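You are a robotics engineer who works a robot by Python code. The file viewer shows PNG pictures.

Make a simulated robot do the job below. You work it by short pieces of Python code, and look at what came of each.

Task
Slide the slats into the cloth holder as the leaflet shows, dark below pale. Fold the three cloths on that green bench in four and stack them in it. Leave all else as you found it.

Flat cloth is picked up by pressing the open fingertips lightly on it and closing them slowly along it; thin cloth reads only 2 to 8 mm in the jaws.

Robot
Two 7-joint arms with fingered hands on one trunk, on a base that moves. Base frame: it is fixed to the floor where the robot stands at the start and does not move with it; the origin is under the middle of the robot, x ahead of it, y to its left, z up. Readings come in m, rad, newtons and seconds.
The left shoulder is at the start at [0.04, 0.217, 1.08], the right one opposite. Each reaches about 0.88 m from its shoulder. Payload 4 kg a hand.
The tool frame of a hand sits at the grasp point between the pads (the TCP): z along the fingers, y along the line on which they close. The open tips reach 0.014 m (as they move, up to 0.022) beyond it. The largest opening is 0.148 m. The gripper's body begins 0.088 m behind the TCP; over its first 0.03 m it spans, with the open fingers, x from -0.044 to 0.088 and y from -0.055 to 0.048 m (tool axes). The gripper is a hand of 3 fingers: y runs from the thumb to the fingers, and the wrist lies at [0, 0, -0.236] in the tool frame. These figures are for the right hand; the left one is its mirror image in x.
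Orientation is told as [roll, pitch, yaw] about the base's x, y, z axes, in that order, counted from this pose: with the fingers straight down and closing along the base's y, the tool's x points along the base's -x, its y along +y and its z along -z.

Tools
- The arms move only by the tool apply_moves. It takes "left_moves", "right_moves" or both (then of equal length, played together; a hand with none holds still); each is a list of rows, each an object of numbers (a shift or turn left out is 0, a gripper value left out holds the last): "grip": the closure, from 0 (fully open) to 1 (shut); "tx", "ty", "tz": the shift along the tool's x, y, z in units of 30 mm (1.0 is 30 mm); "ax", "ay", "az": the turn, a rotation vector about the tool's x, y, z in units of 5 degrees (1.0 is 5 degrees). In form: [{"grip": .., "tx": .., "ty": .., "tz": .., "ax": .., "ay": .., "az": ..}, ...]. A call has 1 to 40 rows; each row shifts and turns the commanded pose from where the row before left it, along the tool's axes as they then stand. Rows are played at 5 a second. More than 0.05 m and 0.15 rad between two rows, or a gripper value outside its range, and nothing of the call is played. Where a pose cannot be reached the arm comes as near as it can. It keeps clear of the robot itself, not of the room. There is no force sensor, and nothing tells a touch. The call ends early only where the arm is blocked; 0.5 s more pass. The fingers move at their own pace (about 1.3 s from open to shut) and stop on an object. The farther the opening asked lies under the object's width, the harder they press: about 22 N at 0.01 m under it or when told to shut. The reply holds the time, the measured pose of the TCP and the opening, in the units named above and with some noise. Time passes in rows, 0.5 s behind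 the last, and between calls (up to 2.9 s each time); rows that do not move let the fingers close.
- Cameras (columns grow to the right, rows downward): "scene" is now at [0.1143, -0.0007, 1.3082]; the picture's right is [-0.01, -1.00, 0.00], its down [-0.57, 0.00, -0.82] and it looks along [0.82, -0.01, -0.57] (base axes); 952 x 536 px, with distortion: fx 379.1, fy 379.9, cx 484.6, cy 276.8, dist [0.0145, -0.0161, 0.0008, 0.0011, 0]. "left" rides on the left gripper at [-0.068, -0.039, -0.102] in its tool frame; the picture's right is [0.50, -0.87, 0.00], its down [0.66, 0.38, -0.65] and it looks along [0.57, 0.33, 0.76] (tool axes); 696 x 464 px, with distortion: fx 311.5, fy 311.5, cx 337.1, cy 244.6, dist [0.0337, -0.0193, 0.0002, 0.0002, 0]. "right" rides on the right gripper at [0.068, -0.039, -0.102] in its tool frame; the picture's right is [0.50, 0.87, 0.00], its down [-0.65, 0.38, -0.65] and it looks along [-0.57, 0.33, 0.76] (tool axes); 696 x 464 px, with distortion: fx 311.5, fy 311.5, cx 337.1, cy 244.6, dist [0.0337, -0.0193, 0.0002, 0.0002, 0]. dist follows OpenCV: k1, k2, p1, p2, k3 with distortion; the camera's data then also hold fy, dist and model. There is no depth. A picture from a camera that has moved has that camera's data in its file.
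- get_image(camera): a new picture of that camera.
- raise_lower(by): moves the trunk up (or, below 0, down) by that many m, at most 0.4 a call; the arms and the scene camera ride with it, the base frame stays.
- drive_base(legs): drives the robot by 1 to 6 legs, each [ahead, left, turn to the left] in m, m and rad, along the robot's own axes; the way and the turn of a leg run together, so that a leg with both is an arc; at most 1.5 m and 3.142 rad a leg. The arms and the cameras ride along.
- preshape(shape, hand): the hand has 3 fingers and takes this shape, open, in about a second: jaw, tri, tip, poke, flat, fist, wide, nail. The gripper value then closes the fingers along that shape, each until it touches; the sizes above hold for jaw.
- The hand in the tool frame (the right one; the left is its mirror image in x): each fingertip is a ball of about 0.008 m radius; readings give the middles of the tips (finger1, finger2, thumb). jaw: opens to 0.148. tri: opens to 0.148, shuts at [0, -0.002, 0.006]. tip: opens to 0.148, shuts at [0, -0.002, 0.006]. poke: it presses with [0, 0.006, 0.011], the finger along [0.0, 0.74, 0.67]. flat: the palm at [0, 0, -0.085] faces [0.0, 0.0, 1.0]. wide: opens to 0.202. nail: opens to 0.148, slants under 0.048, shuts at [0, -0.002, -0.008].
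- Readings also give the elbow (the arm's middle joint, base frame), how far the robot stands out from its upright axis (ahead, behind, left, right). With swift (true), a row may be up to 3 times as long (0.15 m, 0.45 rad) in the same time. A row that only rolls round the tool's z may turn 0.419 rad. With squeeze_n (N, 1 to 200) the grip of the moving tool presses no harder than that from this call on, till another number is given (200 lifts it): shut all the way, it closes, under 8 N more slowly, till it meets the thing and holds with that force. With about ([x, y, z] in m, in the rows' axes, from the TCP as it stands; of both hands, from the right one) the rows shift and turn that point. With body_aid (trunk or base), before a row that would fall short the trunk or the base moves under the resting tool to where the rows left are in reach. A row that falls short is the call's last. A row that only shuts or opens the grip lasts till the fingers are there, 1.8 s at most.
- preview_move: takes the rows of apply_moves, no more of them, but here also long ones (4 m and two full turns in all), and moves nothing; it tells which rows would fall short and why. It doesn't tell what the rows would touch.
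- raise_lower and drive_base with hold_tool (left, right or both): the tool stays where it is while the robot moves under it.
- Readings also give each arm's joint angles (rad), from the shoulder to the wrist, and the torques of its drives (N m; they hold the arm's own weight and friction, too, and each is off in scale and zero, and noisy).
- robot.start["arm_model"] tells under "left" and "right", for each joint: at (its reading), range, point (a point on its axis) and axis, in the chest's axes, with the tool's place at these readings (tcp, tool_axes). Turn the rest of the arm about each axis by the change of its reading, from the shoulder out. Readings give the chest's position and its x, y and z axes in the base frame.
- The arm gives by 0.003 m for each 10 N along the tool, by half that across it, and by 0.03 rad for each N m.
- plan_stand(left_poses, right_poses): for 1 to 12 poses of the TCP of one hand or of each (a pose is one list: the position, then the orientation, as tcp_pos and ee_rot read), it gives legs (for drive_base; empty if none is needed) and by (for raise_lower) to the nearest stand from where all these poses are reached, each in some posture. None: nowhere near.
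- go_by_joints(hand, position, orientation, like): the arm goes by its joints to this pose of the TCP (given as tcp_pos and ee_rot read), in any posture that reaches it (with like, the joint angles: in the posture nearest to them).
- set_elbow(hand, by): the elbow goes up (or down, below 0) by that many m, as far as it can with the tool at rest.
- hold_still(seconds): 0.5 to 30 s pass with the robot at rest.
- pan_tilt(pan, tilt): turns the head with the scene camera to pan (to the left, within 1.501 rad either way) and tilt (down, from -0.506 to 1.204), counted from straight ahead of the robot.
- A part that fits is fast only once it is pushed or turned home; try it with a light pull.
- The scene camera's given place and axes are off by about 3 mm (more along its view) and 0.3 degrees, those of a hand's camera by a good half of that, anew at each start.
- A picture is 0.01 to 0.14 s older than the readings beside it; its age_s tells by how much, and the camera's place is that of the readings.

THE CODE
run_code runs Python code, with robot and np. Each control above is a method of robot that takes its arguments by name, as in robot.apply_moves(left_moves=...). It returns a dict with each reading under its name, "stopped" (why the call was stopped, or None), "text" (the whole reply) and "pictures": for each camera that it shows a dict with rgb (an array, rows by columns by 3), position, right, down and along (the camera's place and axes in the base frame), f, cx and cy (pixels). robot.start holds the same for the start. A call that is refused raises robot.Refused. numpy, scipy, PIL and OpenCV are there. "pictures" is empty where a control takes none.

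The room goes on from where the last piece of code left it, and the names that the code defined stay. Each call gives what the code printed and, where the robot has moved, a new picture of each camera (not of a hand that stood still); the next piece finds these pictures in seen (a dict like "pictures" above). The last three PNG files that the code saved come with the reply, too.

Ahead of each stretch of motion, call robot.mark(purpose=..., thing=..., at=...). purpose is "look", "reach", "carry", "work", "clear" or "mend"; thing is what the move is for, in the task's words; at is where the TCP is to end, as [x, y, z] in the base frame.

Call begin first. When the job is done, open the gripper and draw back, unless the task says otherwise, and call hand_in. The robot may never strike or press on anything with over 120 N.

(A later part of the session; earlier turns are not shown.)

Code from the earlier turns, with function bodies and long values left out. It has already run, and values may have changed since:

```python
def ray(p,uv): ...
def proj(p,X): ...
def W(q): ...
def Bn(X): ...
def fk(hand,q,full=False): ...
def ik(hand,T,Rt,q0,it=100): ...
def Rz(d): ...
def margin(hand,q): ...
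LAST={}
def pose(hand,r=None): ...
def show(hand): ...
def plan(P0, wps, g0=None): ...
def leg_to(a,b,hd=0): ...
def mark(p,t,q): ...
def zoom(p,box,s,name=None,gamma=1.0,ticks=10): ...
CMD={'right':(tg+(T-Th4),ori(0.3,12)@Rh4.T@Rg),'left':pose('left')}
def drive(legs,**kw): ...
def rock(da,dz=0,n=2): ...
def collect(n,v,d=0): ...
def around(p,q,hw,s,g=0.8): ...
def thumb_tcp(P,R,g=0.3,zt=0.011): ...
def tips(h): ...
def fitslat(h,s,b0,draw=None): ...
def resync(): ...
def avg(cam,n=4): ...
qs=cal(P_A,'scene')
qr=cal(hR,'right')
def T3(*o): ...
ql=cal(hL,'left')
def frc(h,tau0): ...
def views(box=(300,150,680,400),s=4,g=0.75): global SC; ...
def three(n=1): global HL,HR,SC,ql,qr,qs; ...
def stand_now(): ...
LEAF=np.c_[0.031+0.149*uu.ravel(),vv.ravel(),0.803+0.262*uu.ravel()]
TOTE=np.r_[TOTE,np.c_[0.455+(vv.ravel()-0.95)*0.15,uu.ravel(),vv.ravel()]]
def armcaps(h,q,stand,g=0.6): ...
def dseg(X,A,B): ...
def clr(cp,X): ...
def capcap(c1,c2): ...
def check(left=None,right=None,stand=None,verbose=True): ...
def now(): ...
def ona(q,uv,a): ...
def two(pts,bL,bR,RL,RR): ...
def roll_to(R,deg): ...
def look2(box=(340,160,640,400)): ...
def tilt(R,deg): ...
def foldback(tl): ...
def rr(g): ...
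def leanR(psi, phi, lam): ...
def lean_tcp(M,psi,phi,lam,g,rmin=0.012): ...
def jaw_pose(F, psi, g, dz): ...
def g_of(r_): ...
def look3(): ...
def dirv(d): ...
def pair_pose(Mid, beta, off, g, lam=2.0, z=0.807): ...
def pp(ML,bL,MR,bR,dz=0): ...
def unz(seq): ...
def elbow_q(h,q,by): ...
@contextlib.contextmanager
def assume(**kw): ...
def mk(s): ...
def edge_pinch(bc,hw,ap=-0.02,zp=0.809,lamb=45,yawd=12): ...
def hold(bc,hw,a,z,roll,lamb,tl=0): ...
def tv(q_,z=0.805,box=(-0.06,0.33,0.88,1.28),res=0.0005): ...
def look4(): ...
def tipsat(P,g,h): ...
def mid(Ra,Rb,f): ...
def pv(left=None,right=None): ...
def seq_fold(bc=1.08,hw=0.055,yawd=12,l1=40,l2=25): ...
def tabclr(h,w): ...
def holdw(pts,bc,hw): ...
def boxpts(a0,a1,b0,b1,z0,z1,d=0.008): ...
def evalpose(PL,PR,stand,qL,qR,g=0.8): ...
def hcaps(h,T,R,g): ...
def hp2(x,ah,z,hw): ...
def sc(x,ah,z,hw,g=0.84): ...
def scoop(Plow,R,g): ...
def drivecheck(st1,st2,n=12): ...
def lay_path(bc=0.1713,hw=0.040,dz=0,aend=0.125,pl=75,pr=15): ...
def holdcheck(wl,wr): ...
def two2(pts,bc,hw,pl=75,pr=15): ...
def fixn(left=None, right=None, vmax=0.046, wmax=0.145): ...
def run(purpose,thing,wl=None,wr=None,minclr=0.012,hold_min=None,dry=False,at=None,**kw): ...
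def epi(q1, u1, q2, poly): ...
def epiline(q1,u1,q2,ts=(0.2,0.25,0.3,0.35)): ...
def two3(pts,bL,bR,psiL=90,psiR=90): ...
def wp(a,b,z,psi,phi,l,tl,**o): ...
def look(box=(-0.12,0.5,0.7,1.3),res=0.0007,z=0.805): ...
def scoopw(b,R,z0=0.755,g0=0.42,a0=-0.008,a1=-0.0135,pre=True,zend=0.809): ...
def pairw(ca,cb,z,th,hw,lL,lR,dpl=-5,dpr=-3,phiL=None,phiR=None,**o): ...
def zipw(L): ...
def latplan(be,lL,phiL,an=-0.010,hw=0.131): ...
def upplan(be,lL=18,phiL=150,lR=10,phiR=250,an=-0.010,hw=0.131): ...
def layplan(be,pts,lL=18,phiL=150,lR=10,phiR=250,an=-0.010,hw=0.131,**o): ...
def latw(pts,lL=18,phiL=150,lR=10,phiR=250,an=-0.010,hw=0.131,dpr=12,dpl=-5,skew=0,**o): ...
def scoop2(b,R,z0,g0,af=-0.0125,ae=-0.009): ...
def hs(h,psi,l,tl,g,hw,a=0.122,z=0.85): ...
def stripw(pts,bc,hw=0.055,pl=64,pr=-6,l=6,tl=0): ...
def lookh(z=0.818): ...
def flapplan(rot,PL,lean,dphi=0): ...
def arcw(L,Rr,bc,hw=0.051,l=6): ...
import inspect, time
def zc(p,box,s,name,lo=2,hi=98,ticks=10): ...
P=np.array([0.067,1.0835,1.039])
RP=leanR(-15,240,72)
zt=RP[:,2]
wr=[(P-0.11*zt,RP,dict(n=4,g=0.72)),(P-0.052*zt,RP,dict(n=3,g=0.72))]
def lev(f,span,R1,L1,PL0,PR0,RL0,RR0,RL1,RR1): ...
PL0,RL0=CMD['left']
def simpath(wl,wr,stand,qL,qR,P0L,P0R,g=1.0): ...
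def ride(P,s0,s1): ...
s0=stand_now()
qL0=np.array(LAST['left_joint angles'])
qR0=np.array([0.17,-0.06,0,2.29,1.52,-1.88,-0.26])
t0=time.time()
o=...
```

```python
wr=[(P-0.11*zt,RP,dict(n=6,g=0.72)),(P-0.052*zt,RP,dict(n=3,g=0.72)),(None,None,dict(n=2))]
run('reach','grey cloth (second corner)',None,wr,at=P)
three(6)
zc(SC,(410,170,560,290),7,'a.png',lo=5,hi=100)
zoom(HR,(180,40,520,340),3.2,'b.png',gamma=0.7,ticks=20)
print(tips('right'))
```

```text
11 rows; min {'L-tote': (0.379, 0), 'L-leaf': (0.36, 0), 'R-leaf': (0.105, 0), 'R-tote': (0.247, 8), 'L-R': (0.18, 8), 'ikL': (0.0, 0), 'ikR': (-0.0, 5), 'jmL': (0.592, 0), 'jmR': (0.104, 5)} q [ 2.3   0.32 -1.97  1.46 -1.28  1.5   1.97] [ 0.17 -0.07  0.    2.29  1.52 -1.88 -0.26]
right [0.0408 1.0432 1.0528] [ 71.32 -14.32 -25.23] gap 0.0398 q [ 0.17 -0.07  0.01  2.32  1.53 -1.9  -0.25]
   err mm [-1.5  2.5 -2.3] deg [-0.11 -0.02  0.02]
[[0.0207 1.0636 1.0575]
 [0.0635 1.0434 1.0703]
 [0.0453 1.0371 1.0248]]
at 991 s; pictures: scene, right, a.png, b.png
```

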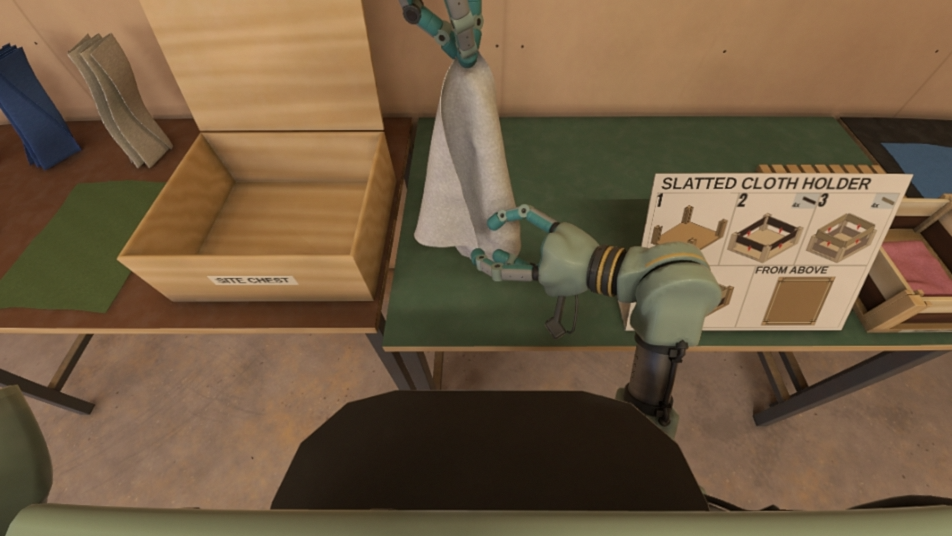

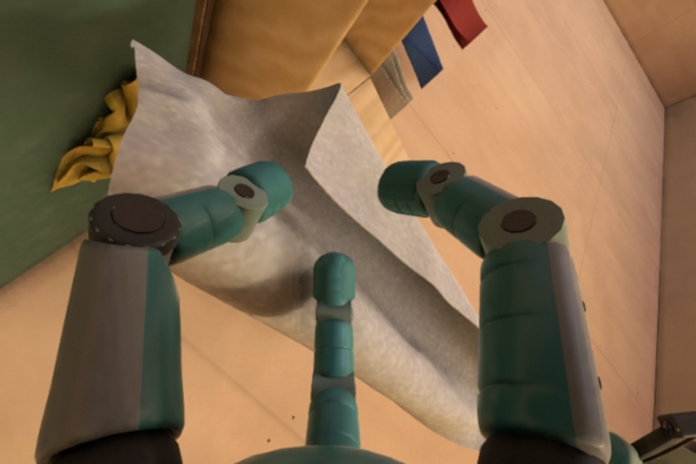

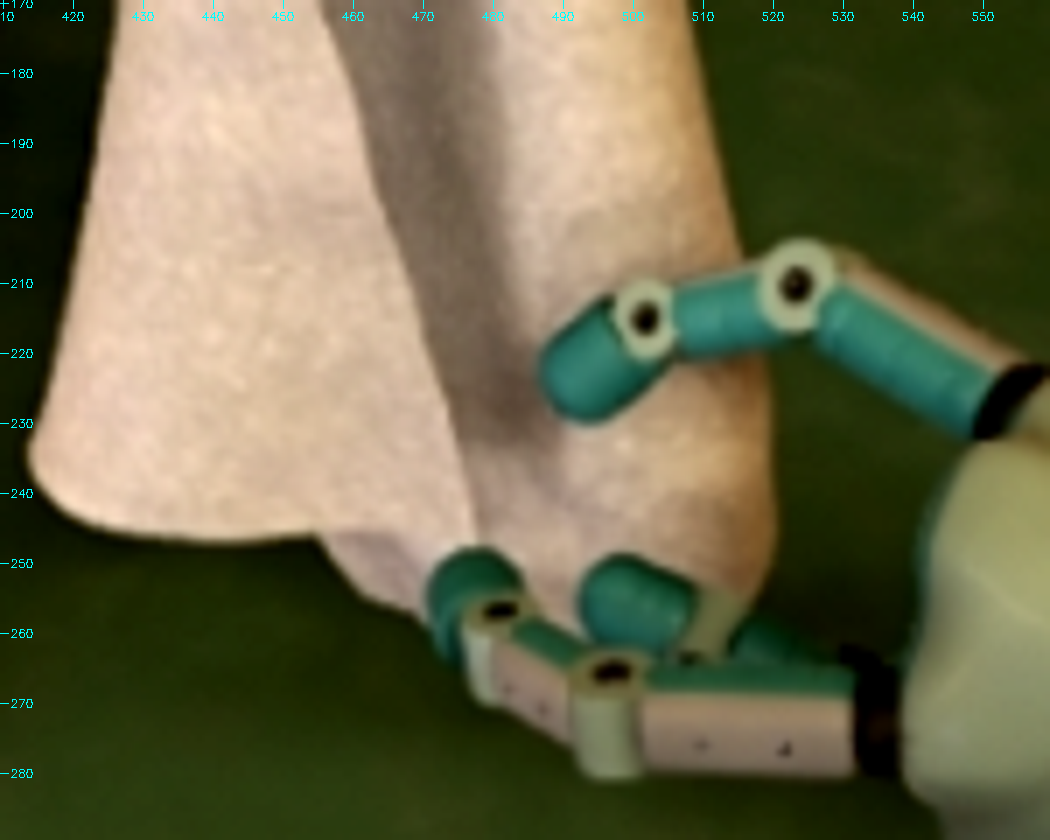

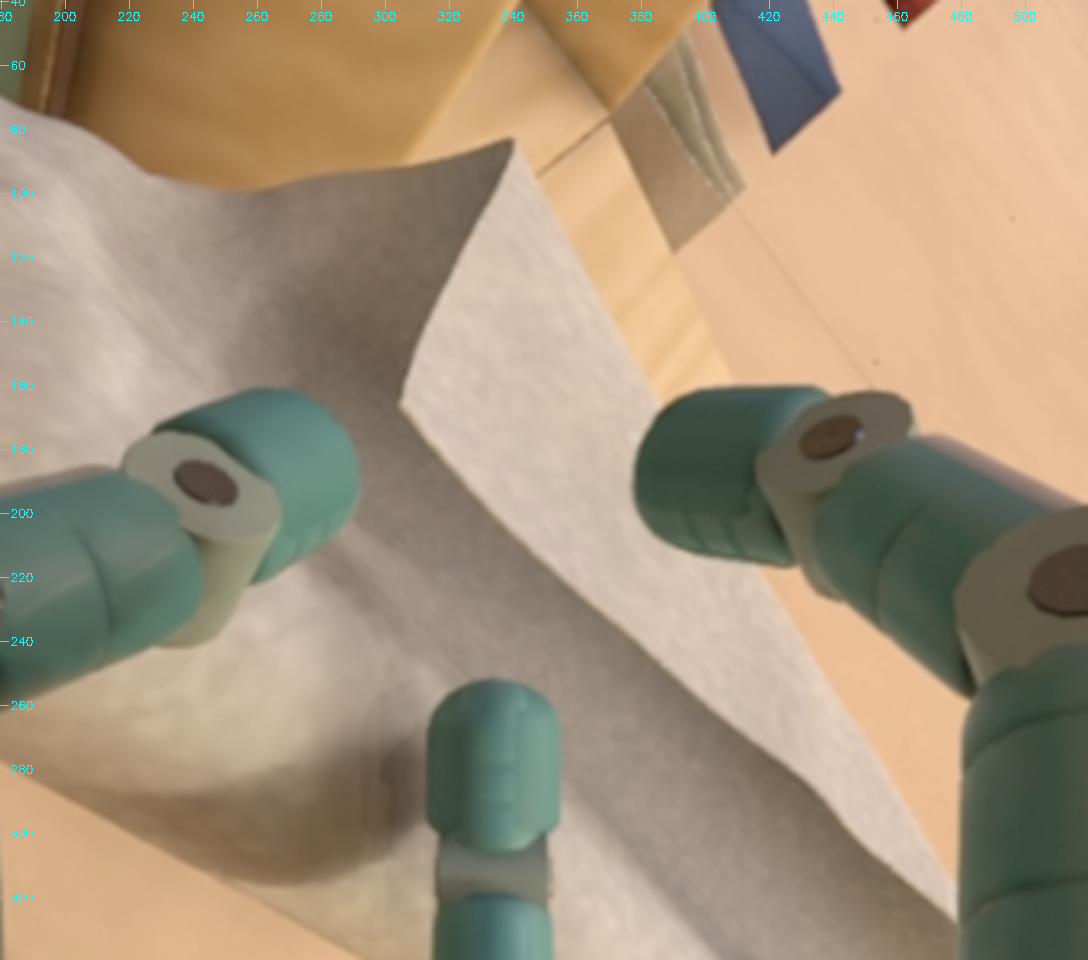

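```python
print(T3((qs,(477.5,250)),(qr,(305,166))), proj(qr,W(np.array([0.0568,1.0666,1.0255]))))
side=[(305,166),(318,183),(336,203),(360,224),(400,258),(432,285),(478,326)]
for u in [(477,243),(475,234),(472,224),(466,203)]: print(u,epi(qs,u,qr,side))
bot=[(305,166),(308,151),(315,135),(326,112),(336,95),(340,84)]
for u in [(470,249),(463,246),(456,245.5),(440,247),(425,245)]: print(u,epi(qs,u,qr,bot))
print(proj(qs,W(tips('right'))),proj(qr,W(tips('right'))))
```

```text
(array([0.0553, 1.0659, 1.0254]), [array([ 0.4, -0.4]), array([ 0.7, -1.7])]) [305.3625 164.9625]
(477, 243) (array([0.0596, 1.0671, 1.0361]), np.float64(0.2))
(475, 234) (array([0.0621, 1.0698, 1.0538]), np.float64(0.2))
(472, 224) (array([0.0626, 1.0735, 1.075 ]), np.float64(0.3))
(466, 203) (array([0.0624, 1.0803, 1.1165]), np.float64(0.2))
(470, 249) (array([0.0603, 1.0782, 1.0205]), np.float64(0.1))
(463, 246) (array([0.0682, 1.0893, 1.0179]), np.float64(0.3))
(456, 245.5) (array([0.0718, 1.1006, 1.0147]), np.float64(0.4))
(440, 247) (array([0.0745, 1.1265, 1.0074]), np.float64(0.1))
(425, 245) (array([0.0838, 1.1521, 1.0006]), np.float64(0.2))
[[478.7841 255.1317]
 [493.197  225.7107]
 [496.9555 255.2409]] [[395.7834 190.6805]
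 [334.7249 268.2036]
 [271.3868 190.0824]]
at 991 s; pictures: none, as the robot has not moved
```

```python
P=np.array([0.0645,1.0780,1.0410])
wr=[(P,RP,dict(n=3,g=0.72)),(None,None,dict(n=1)),(None,None,dict(n=3,g=1.0)),(None,None,dict(n=2))]
run('reach','grey cloth (second corner)',None,wr,at=P)
three(4)
zc(SC,(410,170,560,290),7,'a.png',lo=5,hi=100)
zoom(HR,(180,40,520,340),3.2,'b.png',gamma=0.7,ticks=20)
print(tips('right'))
```

```text
9 rows; min {'L-tote': (0.377, 0), 'L-leaf': (0.361, 0), 'R-leaf': (0.179, 2), 'R-tote': (0.203, 2), 'L-R': (0.177, 1), 'ikL': (0.0, 0), 'ikR': (-0.0, 1), 'jmL': (0.592, 0), 'jmR': (0.213, 2)} q [ 2.3   0.32 -1.97  1.46 -1.28  1.5   1.97] [ 0.18 -0.19 -0.02  2.19  1.4  -1.86 -0.37]
right [0.0643 1.0782 1.0395] [ 71.48 -14.3  -25.25] gap 0.016 q [ 0.19 -0.08 -0.12  2.2   1.37 -1.72 -0.34]
   err mm [-0.2  0.2 -1.5] deg [ 0.04 -0.08  0.03]
[[0.0595 1.0818 1.0392]
 [0.0709 1.0771 1.0441]
 [0.0661 1.0773 1.0322]]
at 995 s; pictures: scene, right, a.png, b.png
```

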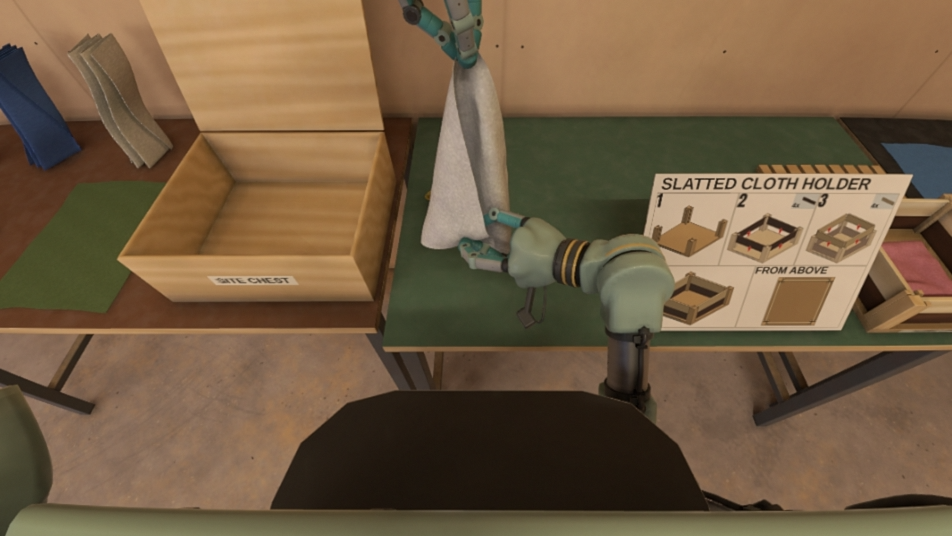

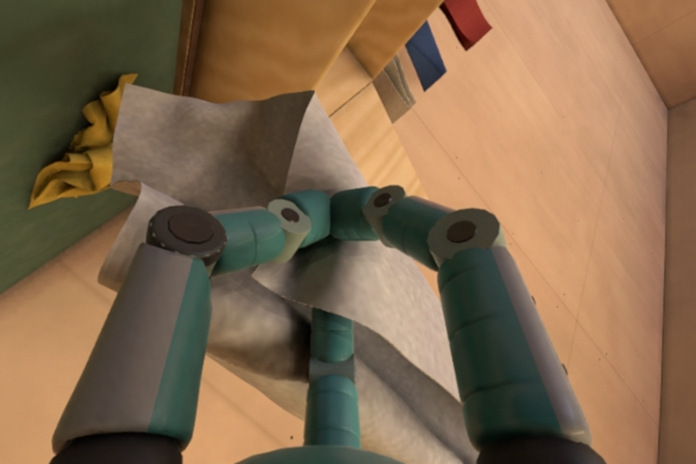

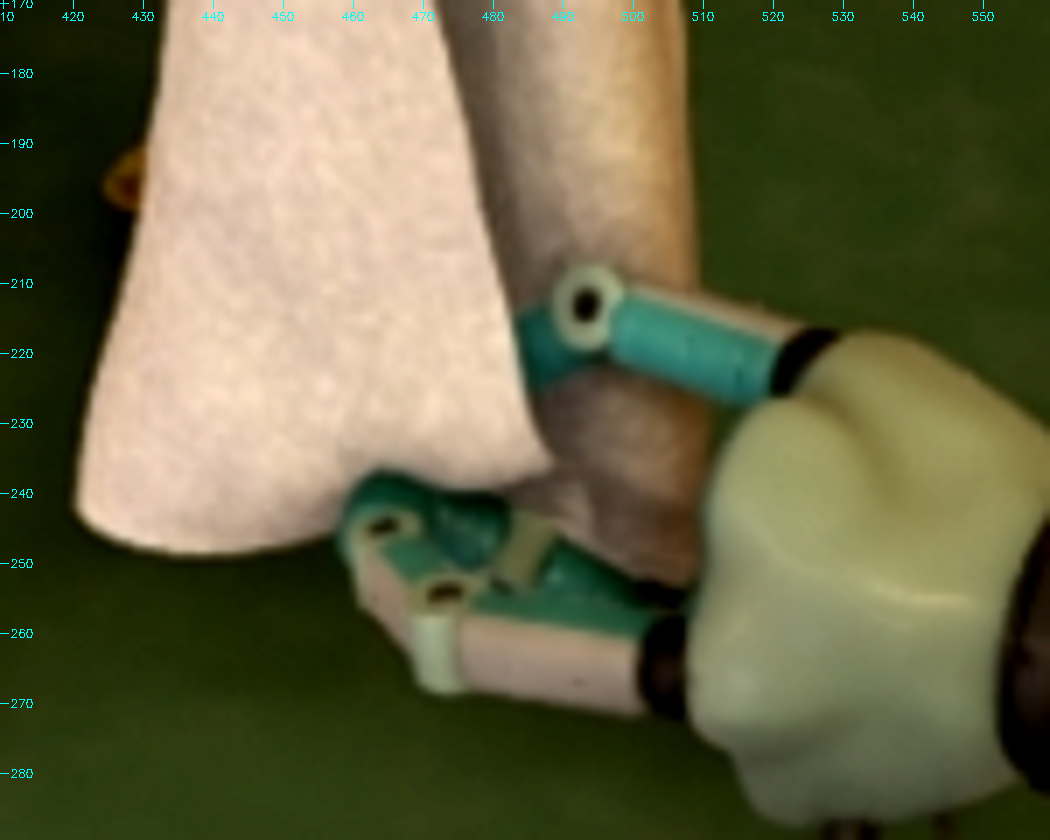

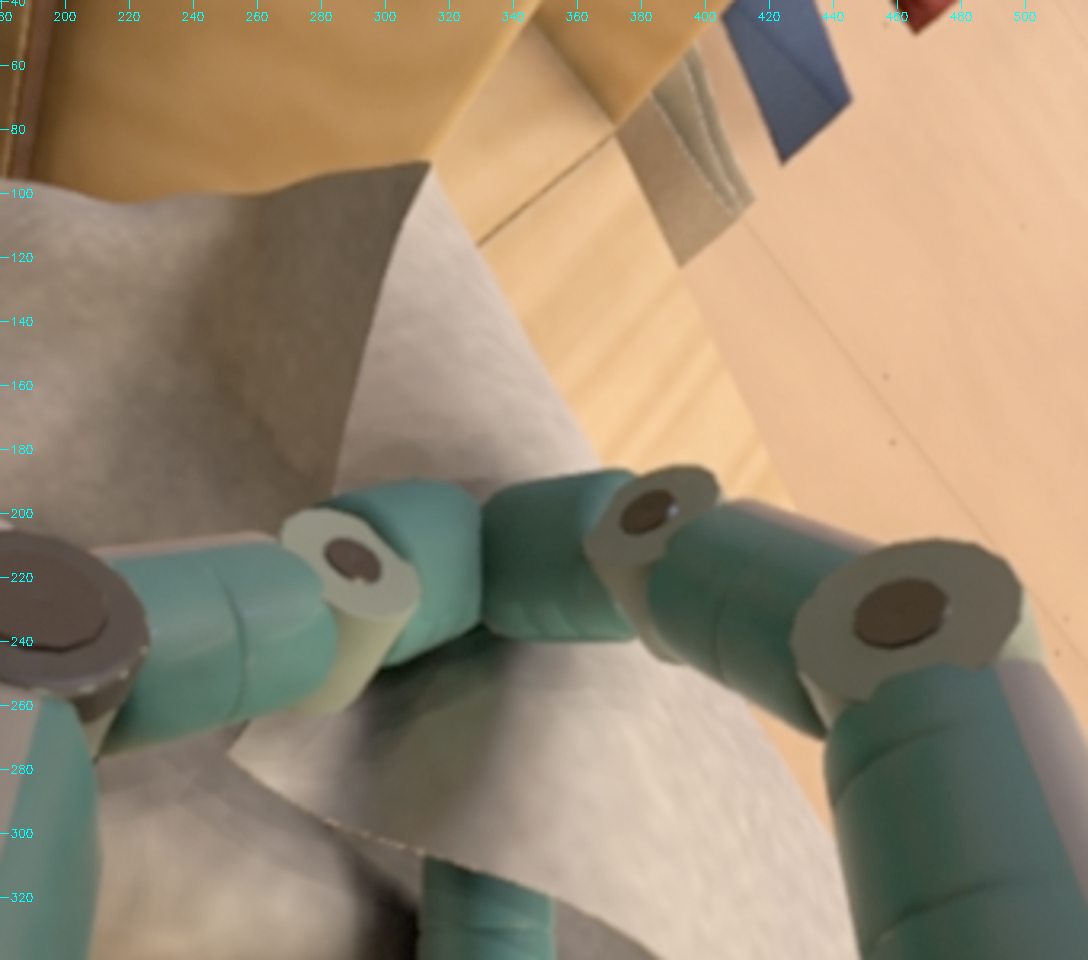

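```python
D,e=T3((qs,(488,236)),(qr,(251,275)));print(D,e);tp=tips('right');c=tp.mean(0);print(c,np.linalg.norm(D-c),(D-c)@RP)
side=[(251,275),(280,294),(312,306),(352,320),(390,340),(440,380)]
for u in [(485,228),(483,215),(480,200),(476,180)]: X,e=epi(qs,u,qr,side);print(u,X,e,np.linalg.norm(X-c).round(3))
show('right');print(np.linalg.norm(pose('left')[0]-pose('right')[0]))
```

```text
[0.0804 1.0484 1.0294] [array([ 1.5, -0.6]), array([ 3.5, -5.4])]
[0.0655 1.0787 1.0385] 0.0349984106471262 [-0.0234 -0.0213 -0.0151]
(485, 228) [0.0518 1.0552 1.0794] 0.2 0.049
(483, 215) [0.0958 1.0584 1.0585] 0.3 0.042
(480, 200) [0.1311 1.0633 1.0545] 2.9 0.069
(476, 180) [0.167  1.07   1.0629] 9.8 0.105
right [0.0643 1.0782 1.0395] [ 71.48 -14.3  -25.25] gap 0.016 q [ 0.19 -0.08 -0.12  2.2   1.37 -1.72 -0.34]
0.25650044089771784
at 995 s; pictures: none, as the robot has not moved
```

```python
s0=stand_now();PL0,RL0=CMD['left'];PR0,RR0=CMD['right']
qL0=np.array(LAST['left_joint angles']);qR0=np.array(LAST['right_joint angles'])
def swivel(h,T,R,q,stand,dz,steps=60):
    Rc=Rz(stand[3]);c=np.array(stand[:3]);Tt,Rt=Rc.T@(T-c),Rc.T@R;out=[]
    for i in range(steps):
        t,R_,pts,axs=fk(h,q,True);J=np.r_[np.cross(axs,t-pts).T,0.3*axs.T];n=np.linalg.svd(J)[2][-1]
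        if i==0: sg=np.sign(fk(h,q+1e-3*n,True)[2][3,2]-pts[3,2])*np.sign(dz);n=n*sg
        elif n@n0<0: n=-n
        n0=n;q,e=ik(h,Tt,Rt,q+0.08*n,20);out.append((q,fk(h,q,True)[2][3]+0,e))
    return out
sw=swivel('right',PR0,RR0,qR0,s0,1)
for q,el,e in sw[::5]: print(q.round(2),(el+np.array(s0[:3])).round(3),round(e,4))
```

```text
[ 0.18 -0.12 -0.08  2.19  1.38 -1.77 -0.36] [-0.26   0.881  0.933] 0.0
[ 0.19 -0.33  0.1   2.19  1.45 -2.05 -0.41] [-0.263  0.952  0.949] 0.0
[ 0.19 -0.38  0.14  2.19  1.46 -2.11 -0.42] [-0.262  0.967  0.955] 0.0
[ 0.19 -0.38  0.14  2.19  1.46 -2.11 -0.42] [-0.262  0.967  0.955] 0.0
[ 0.19 -0.38  0.14  2.19  1.46 -2.11 -0.42] [-0.262  0.967  0.955] 0.0
[ 0.19 -0.38  0.14  2.19  1.46 -2.11 -0.42] [-0.262  0.967  0.955] 0.0
[ 0.19 -0.38  0.14  2.19  1.46 -2.11 -0.42] [-0.262  0.967  0.955] 0.0
[ 0.19 -0.38  0.14  2.19  1.46 -2.11 -0.42] [-0.262  0.967  0.955] 0.0
[ 0.19 -0.38  0.14  2.19  1.46 -2.11 -0.42] [-0.262  0.967  0.955] 0.0
[ 0.19 -0.38  0.14  2.19  1.46 -2.11 -0.42] [-0.262  0.967  0.955] 0.0
[ 0.19 -0.38  0.14  2.19  1.46 -2.11 -0.42] [-0.262  0.967  0.955] 0.0
[ 0.19 -0.38  0.14  2.19  1.46 -2.11 -0.42] [-0.262  0.967  0.955] 0.0
at 995 s; pictures: none, as the robot has not moved
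```

```python
print(drivecheck(s0,(s0[0],0.965,s0[2],0)))
mark('carry','grey cloth',PR0+np.array([0,-0.087,0]))
drive([leg_to(-0.401,0.965,0)]);resync();s0=stand_now();print(s0);show('left');show('right')
PL0,RL0=CMD['left'];PR0,RR0=CMD['right']
RL1=leanR(185,150,18);RR1=leanR(-58,250,10)
L=[lev(f,0.25,np.array([-0.016,1.16,1.112]),np.array([0.246,1.16,1.125]),PL0,PR0,RL0,RR0,RL1,RR1) for f in (0.2,0.4,0.6,0.8,1)]
for l,r in L: l[2]['n']=3;r[2]['n']=3
wl,wr=zipw(L)
a,b=latw([(1.19,1.095),(1.155,1.064),(1.085,1.045),(0.94,0.912),(1.0,0.918),(1.045,0.905),(1.08,0.872),(1.10,0.832)],an=-0.016,dpl=185,dpr=-58)
fixn(a,b);o=check(wl+a,wr+b);print(pv(wl+a,wr+b));print(o[:,[2,4,6,8]].round(3).T)
```

```text
[0.139 0.21  0.46 ]
base [-0.4027  0.9648  0.0037] 0.2
(np.float64(-0.3945045109905586), np.float64(0.9680911658546687), np.float64(1.2817), np.float64(0.21459432922098048))
left [0.1205 0.9949 1.2902] [ 13.57   8.7  172.95] gap 0.0 q [ 2.3   0.32 -1.97  1.46 -1.28  1.5   1.97]
right [0.0641 0.9933 1.0397] [ 71.52 -14.28 -25.27] gap 0.016 q [ 0.19 -0.08 -0.12  2.2   1.37 -1.72 -0.34]
41 rows; min {'L-tote': (0.106, 40), 'L-leaf': (0.126, 33), 'R-leaf': (0.134, 33), 'R-tote': (0.171, 40), 'L-R': (0.06, 24), 'ikL': (-0.0, 40), 'ikR': (-0.0, 40), 'jmL': (0.36, 38), 'jmR': (0.037, 24)} q [ 1.42  0.28 -2.19  1.03 -1.62  0.73  2.25] [ 0.45 -0.21 -0.85  1.57  1.13 -2.32  1.27]
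every row is in reach
[[ 0.155  0.174  0.193  0.212  0.225  0.234  0.227  0.177  0.158  0.151  0.152  0.158  0.168  0.18   0.196  0.197  0.199  0.2    0.202  0.204  0.205  0.207
   0.209  0.212  0.212  0.195  0.18   0.159  0.146  0.14   0.14   0.141  0.143  0.134  0.145  0.145  0.151  0.161  0.177  0.193  0.202]
 [ 0.172  0.168  0.167  0.164  0.16   0.157  0.151  0.147  0.146  0.137  0.126  0.116  0.102  0.09   0.069  0.069  0.069  0.069  0.069  0.069  0.067  0.065
   0.064  0.062  0.06   0.068  0.076  0.085  0.09   0.094  0.096  0.096  0.096  0.096  0.096  0.096  0.096  0.095  0.094  0.092  0.088]
 [-0.    -0.    -0.    -0.    -0.    -0.    -0.    -0.    -0.    -0.    -0.    -0.    -0.    -0.    -0.    -0.    -0.    -0.    -0.    -0.    -0.    -0.
  -0.    -0.    -0.    -0.    -0.    -0.    -0.    -0.    -0.    -0.    -0.    -0.    -0.    -0.    -0.    -0.    -0.    -0.    -0.   ]
 [ 0.274  0.233  0.206  0.194  0.174  0.115  0.045  0.046  0.04   0.089  0.137  0.178  0.201  0.162  0.119  0.11   0.101  0.092  0.083  0.074  0.065  0.056
   0.047  0.038  0.037  0.091  0.143  0.244  0.298  0.283  0.264  0.241  0.217  0.195  0.192  0.19   0.182  0.178  0.196  0.234  0.195]]
at 1000 s; pictures: scene, right, left
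```

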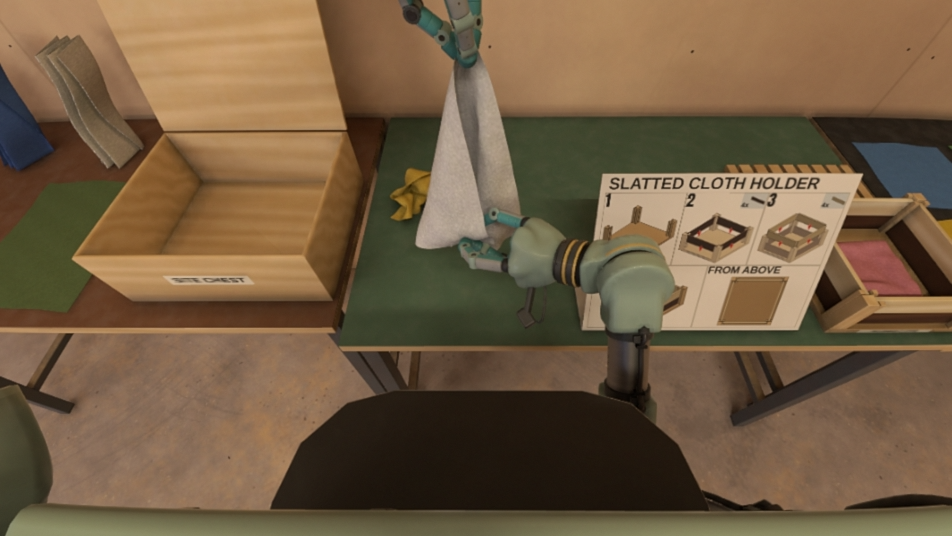

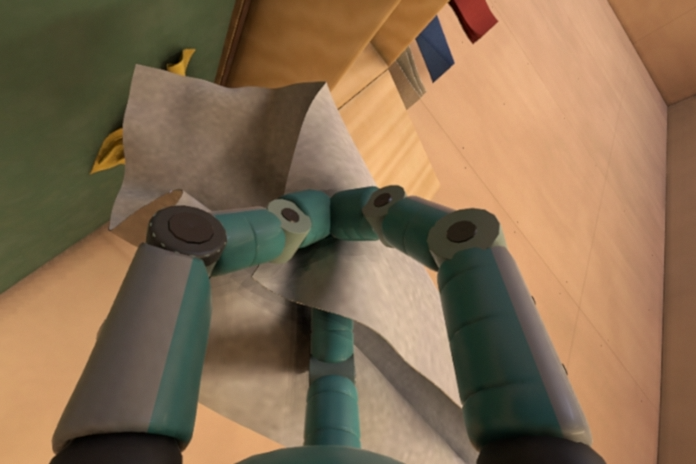

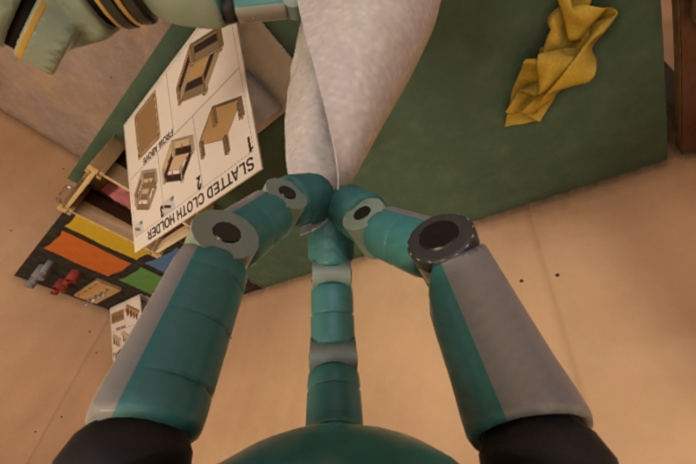

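```python
L=[lev(f,0.25,np.array([-0.020,1.175,1.107]),np.array([0.240,1.175,1.120]),PL0,PR0,RL0,RR0,RL1,RR1) for f in (0.2,0.4,0.6,0.8,1)]
for l,r in L: l[2]['n']=4;r[2]['n']=4
wl,wr=zipw(L);wl.append((None,None,dict(n=6)));wr.append((None,None,dict(n=6)))
run('work','grey cloth (spread for first fold)',wl,wr)
three(4)
zoom(SC,(260,60,560,400),3,'a.png',gamma=0.8,ticks=20)
```

```text
26 rows; min {'L-tote': (0.178, 19), 'L-leaf': (0.295, 0), 'R-leaf': (0.151, 0), 'R-tote': (0.202, 19), 'L-R': (0.068, 19), 'ikL': (-0.0, 0), 'ikR': (-0.0, 8), 'jmL': (0.387, 19), 'jmR': (0.048, 11)} q [ 2.    0.55 -2.18  1.39 -1.49  1.17  2.02] [ 1.27 -0.33 -1.06  1.53  2.2  -2.62  2.15]
left [0.2352 1.1757 1.119 ] [  10.49   14.65 -173.54] gap 0.0 q [ 2.03  0.56 -2.18  1.41 -1.51  1.17  2.04]
   err mm [ 0.3  0.7 -0.7] deg [0.06 0.02 0.12]
right [-0.0153  1.175   1.1072] [  7.83   6.11 -57.83] gap 0.0157 q [ 1.41 -0.28 -1.2   1.54  2.14 -2.31  2.02]
   err mm [-0.5  0.  -0. ] deg [-0.07  0.05 -0.24]
at 1011 s; pictures: scene, right, left, a.png
```

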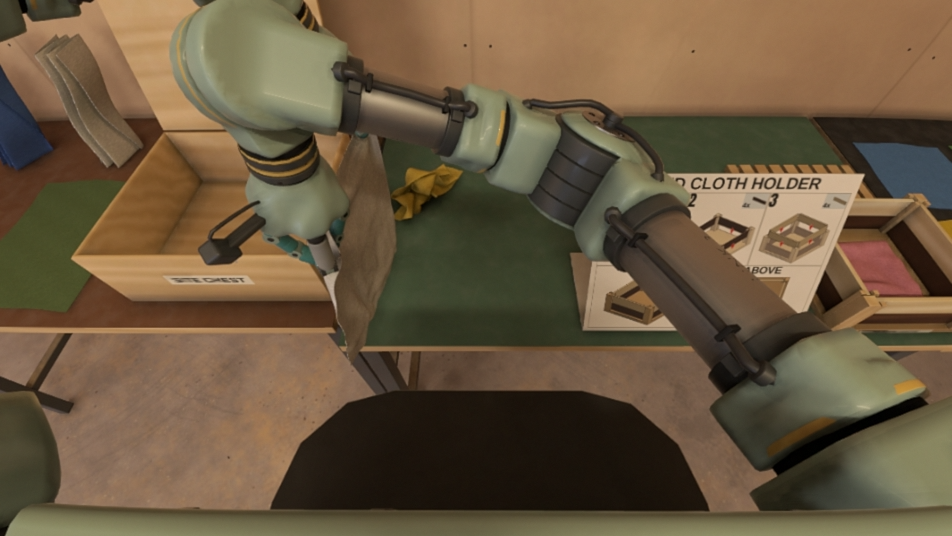

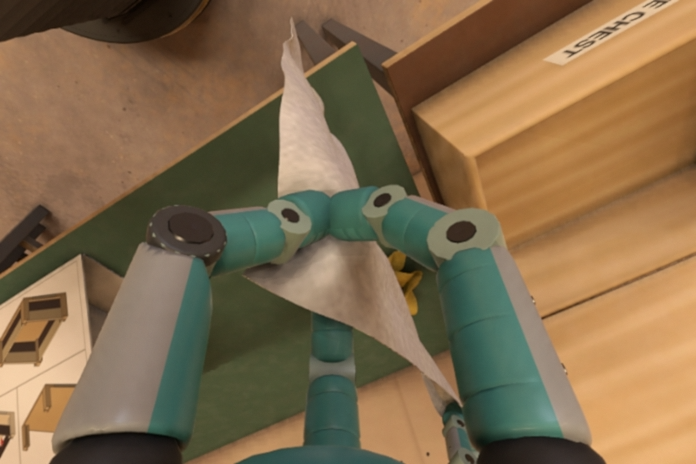

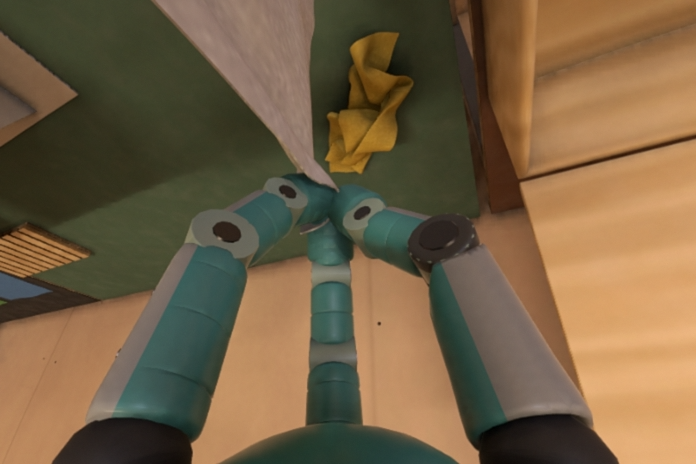

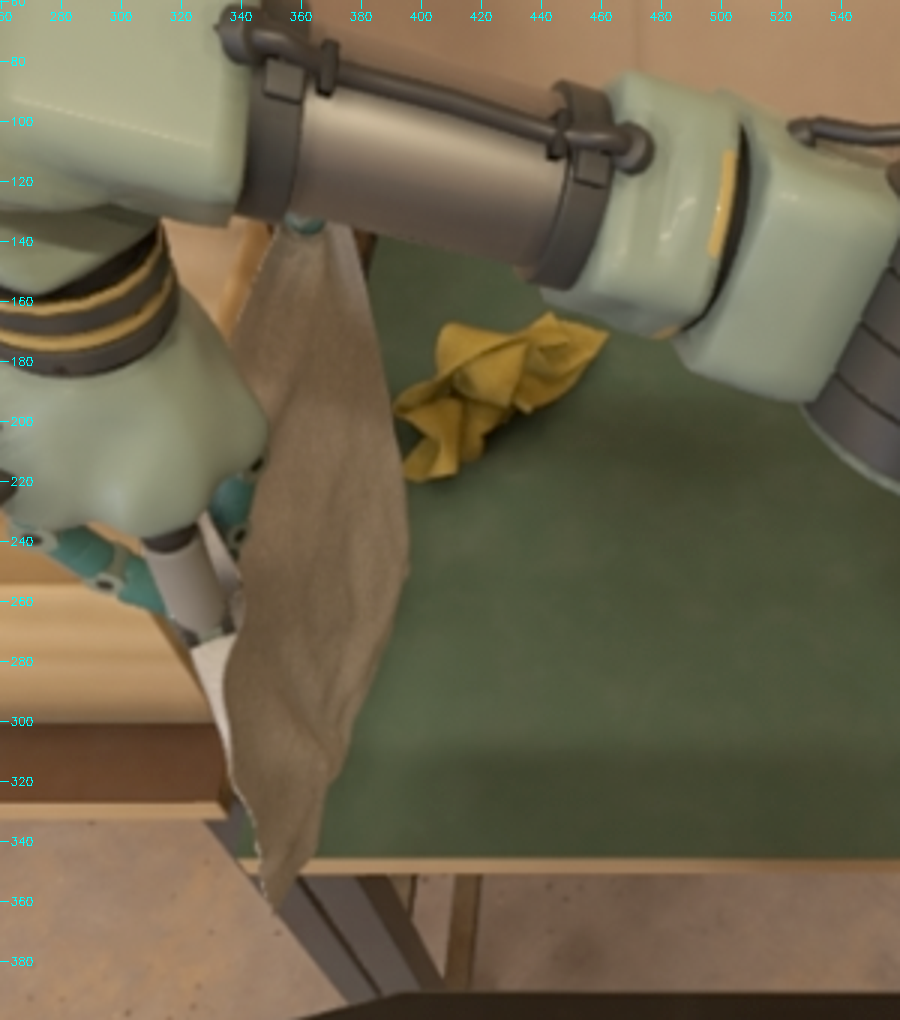

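```python
print('near low',T3((qs,(351,363.5)),(qr,(291.5,18))))
o=Bn(np.array(qs['position']))
for u in [(396,250),(380,296),(371,318)]:
    d=Bn(np.array(qs['position'])+ray(qs,np.array(u,float)))-o
    print(u,[(o+d*(z-o[2])/d[2]).round(3).tolist() for z in (0.83,0.845,0.86)])
for X in [(0.255,1.175,0.845),(0.255,1.16,0.845),(0.1,1.175,0.845)]: print(X,proj(qr,W(np.array(X))).round(),proj(ql,W(np.array(X))).round())
zoom(HR,(230,0,480,440),2.4,'a.png',gamma=0.8,ticks=20)
zoom(HL,(120,0,420,260),3.4,'b.png',gamma=0.8,ticks=20)
```

```text
near low (array([-0.0605,  1.2018,  0.8559]), [array([-0.3,  0.3]), array([-0.1,  0.9])])
(396, 250) [[0.205, 1.165, 0.83], [0.194, 1.161, 0.845], [0.182, 1.156, 0.86]]
(380, 296) [[0.09, 1.181, 0.83], [0.081, 1.177, 0.845], [0.072, 1.172, 0.86]]
(371, 318) [[0.041, 1.191, 0.83], [0.033, 1.186, 0.845], [0.025, 1.181, 0.86]]
(0.255, 1.175, 0.845) [387. 245.] [354. -12.]
(0.255, 1.16, 0.845) [379. 249.] [339.  -4.]
(0.1, 1.175, 0.845) [343. 168.] [ 253. -261.]
at 1011 s; pictures: a.png, b.png
```

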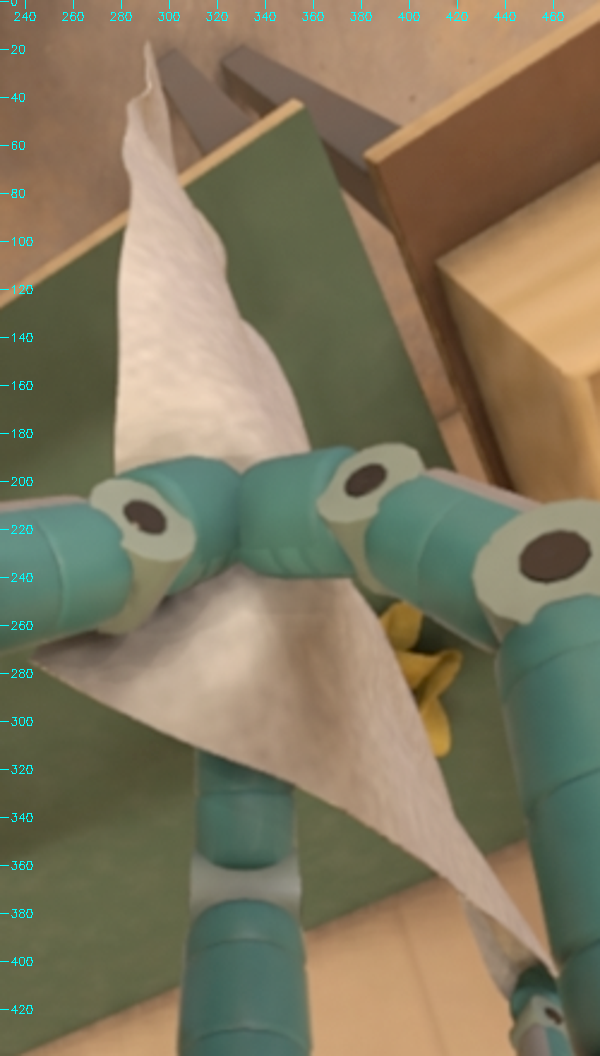

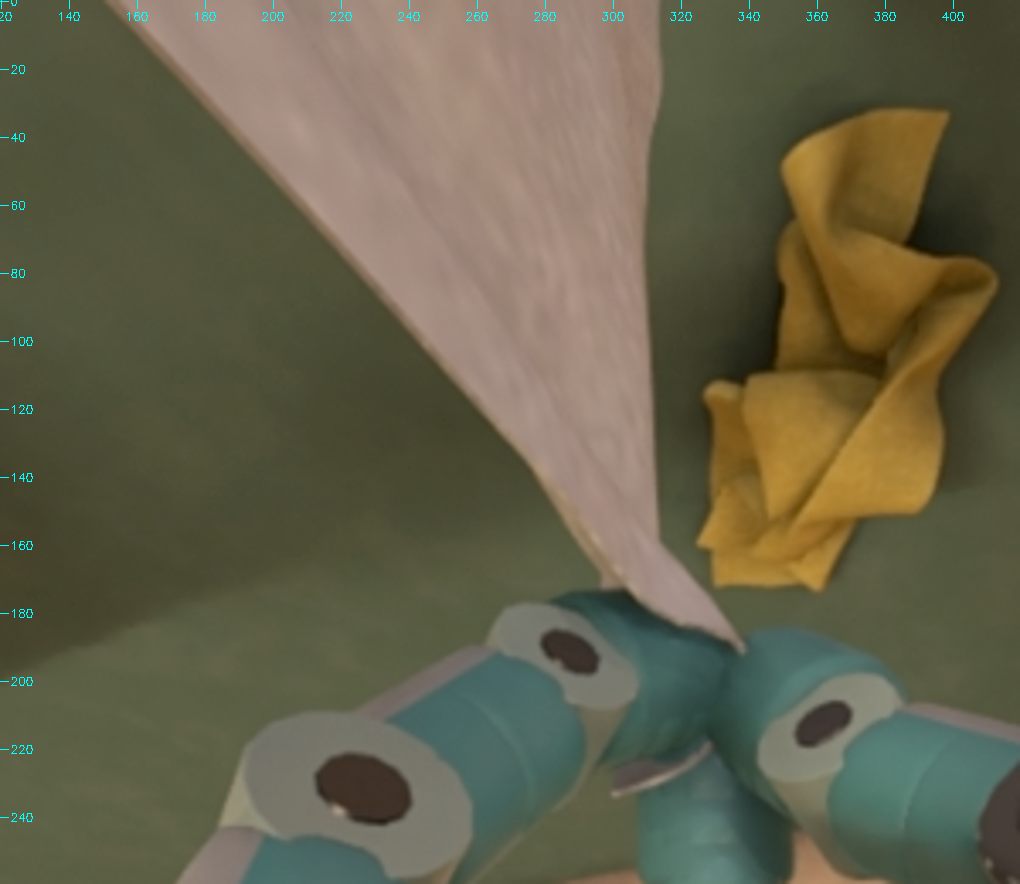

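```python
wl=[(np.array([0.236,1.19,1.122]),RL1,dict(n=4)),(None,None,dict(n=6))];wr=[(np.array([-0.014,1.19,1.079]),RR1,dict(n=4)),(None,None,dict(n=6))]
run('work','grey cloth (first fold)',wl,wr)
three(4)
zoom(SC,(260,160,500,400),4,'a.png',gamma=0.8,ticks=20)
zoom(HR,(230,0,480,440),2.4,'b.png',gamma=0.8,ticks=20)
```

```text
10 rows; min {'L-tote': (0.173, 3), 'L-leaf': (0.368, 0), 'R-leaf': (0.204, 2), 'R-tote': (0.176, 3), 'L-R': (0.069, 0), 'ikL': (-0.0, 0), 'ikR': (-0.0, 4), 'jmL': (0.386, 3), 'jmR': (0.087, 3)} q [ 2.01  0.58 -2.18  1.38 -1.49  1.18  1.98] [ 1.31 -0.31 -1.2   1.48  2.03 -2.31  1.95]
left [0.2376 1.1902 1.1218] [  10.47   14.7  -173.57] gap 0.0 q [ 2.03  0.59 -2.18  1.4  -1.5   1.18  2.  ]
   err mm [ 1.6  0.2 -0.2] deg [ 0.09 -0.03  0.09]
right [-0.0144  1.1897  1.0796] [  7.8    6.07 -57.8 ] gap 0.0157 q [ 1.36 -0.3  -1.24  1.49  2.04 -2.23  1.94]
   err mm [-0.4 -0.3  0.6] deg [-0.12  0.06 -0.21]
at 1013 s; pictures: scene, right, left, a.png, b.png
```

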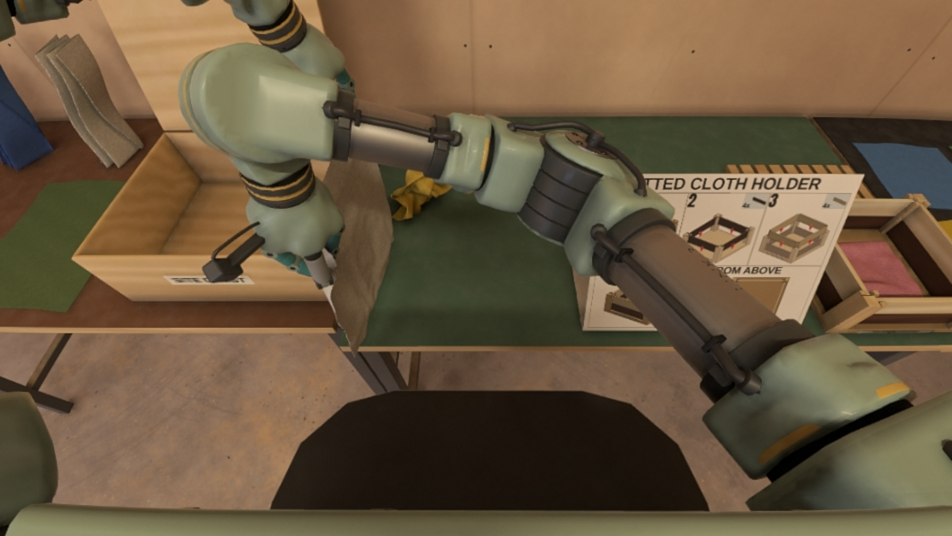

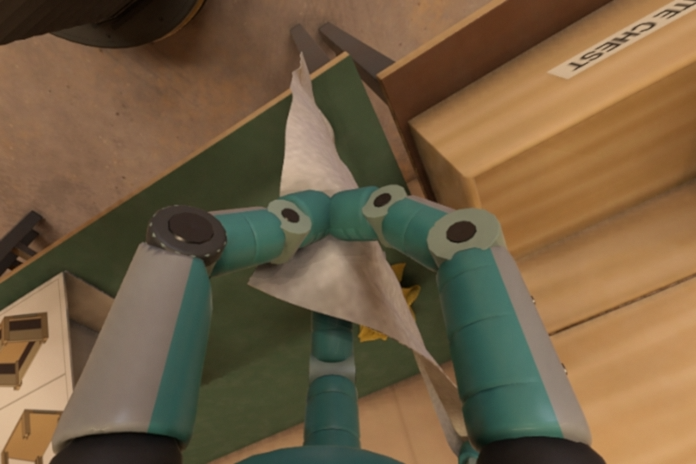

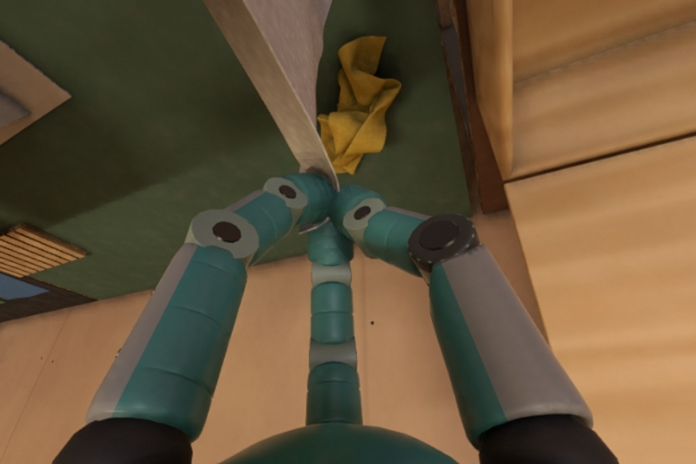

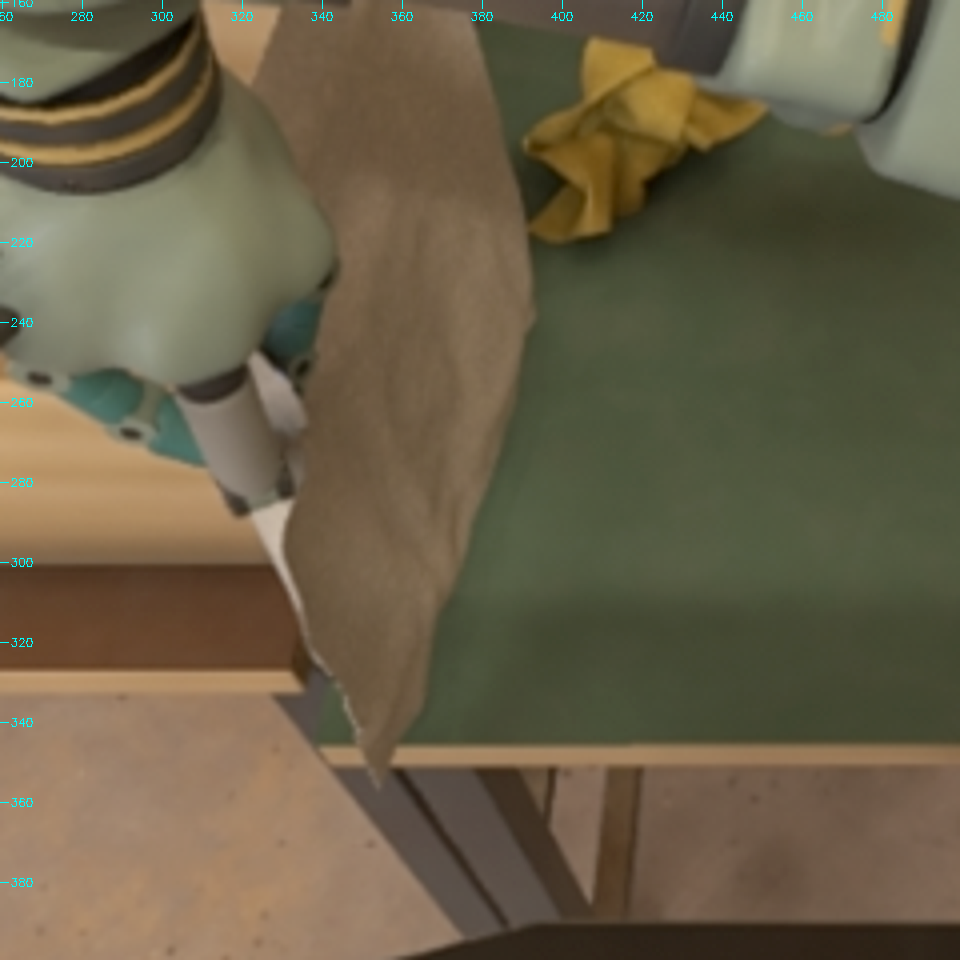

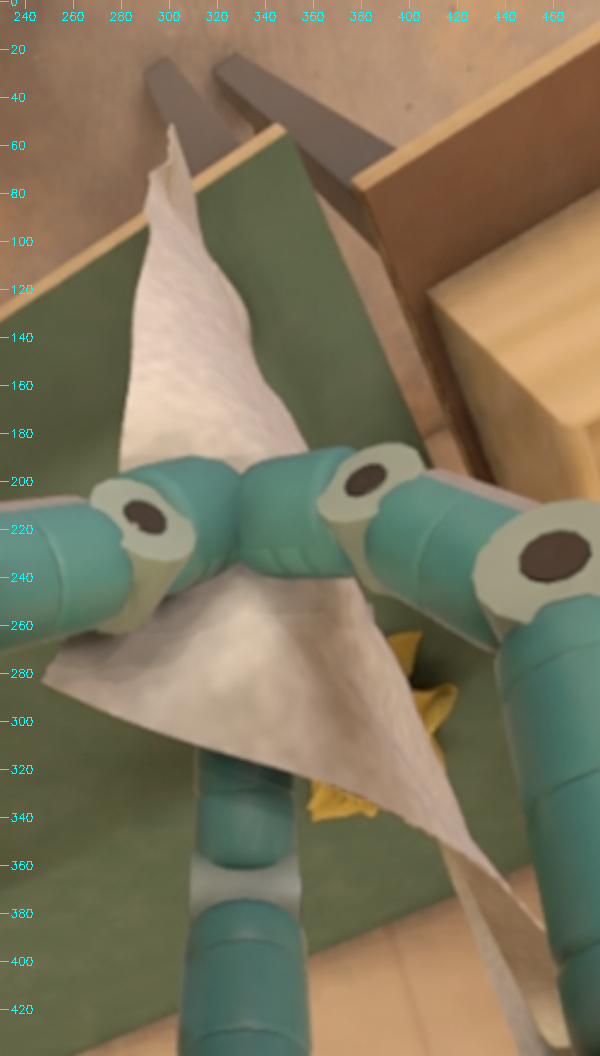

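```python
print('near low',T3((qs,(354.3,356)),(qr,(301,52))))
o=Bn(np.array(qs['position']))
for u in [(393.5,237)]:
    d=Bn(np.array(qs['position'])+ray(qs,np.array(u,float)))-o
    print(u,[(o+d*(z-o[2])/d[2]).round(3).tolist() for z in (0.81,0.82,0.83,0.845)])
bot=[(301,52),(308,75),(314,100),(328,122),(334,140),(340,160),(358,188)]
for u in [(365,337),(368,318),(374,302),(380,282),(386,265)]: print(u,epi(qs,u,qr,bot))
```

```text
near low (array([-0.0333,  1.2102,  0.8241]), [array([ 0.1, -0.1]), array([ 0. , -0.3])])
(393.5, 237) [[0.259, 1.182, 0.81], [0.25, 1.179, 0.82], [0.242, 1.176, 0.83], [0.23, 1.171, 0.845]]
(365, 337) (array([0.0075, 1.2001, 0.8168]), np.float64(0.1))
(368, 318) (array([0.0448, 1.1995, 0.8227]), np.float64(0.0))
(374, 302) (array([0.0788, 1.1928, 0.8258]), np.float64(0.1))
(380, 282) (array([0.1347, 1.1928, 0.8125]), np.float64(0.4))
(386, 265) (array([0.191 , 1.1924, 0.7948]), np.float64(22.2))
at 1013 s; pictures: none, as the robot has not moved
```

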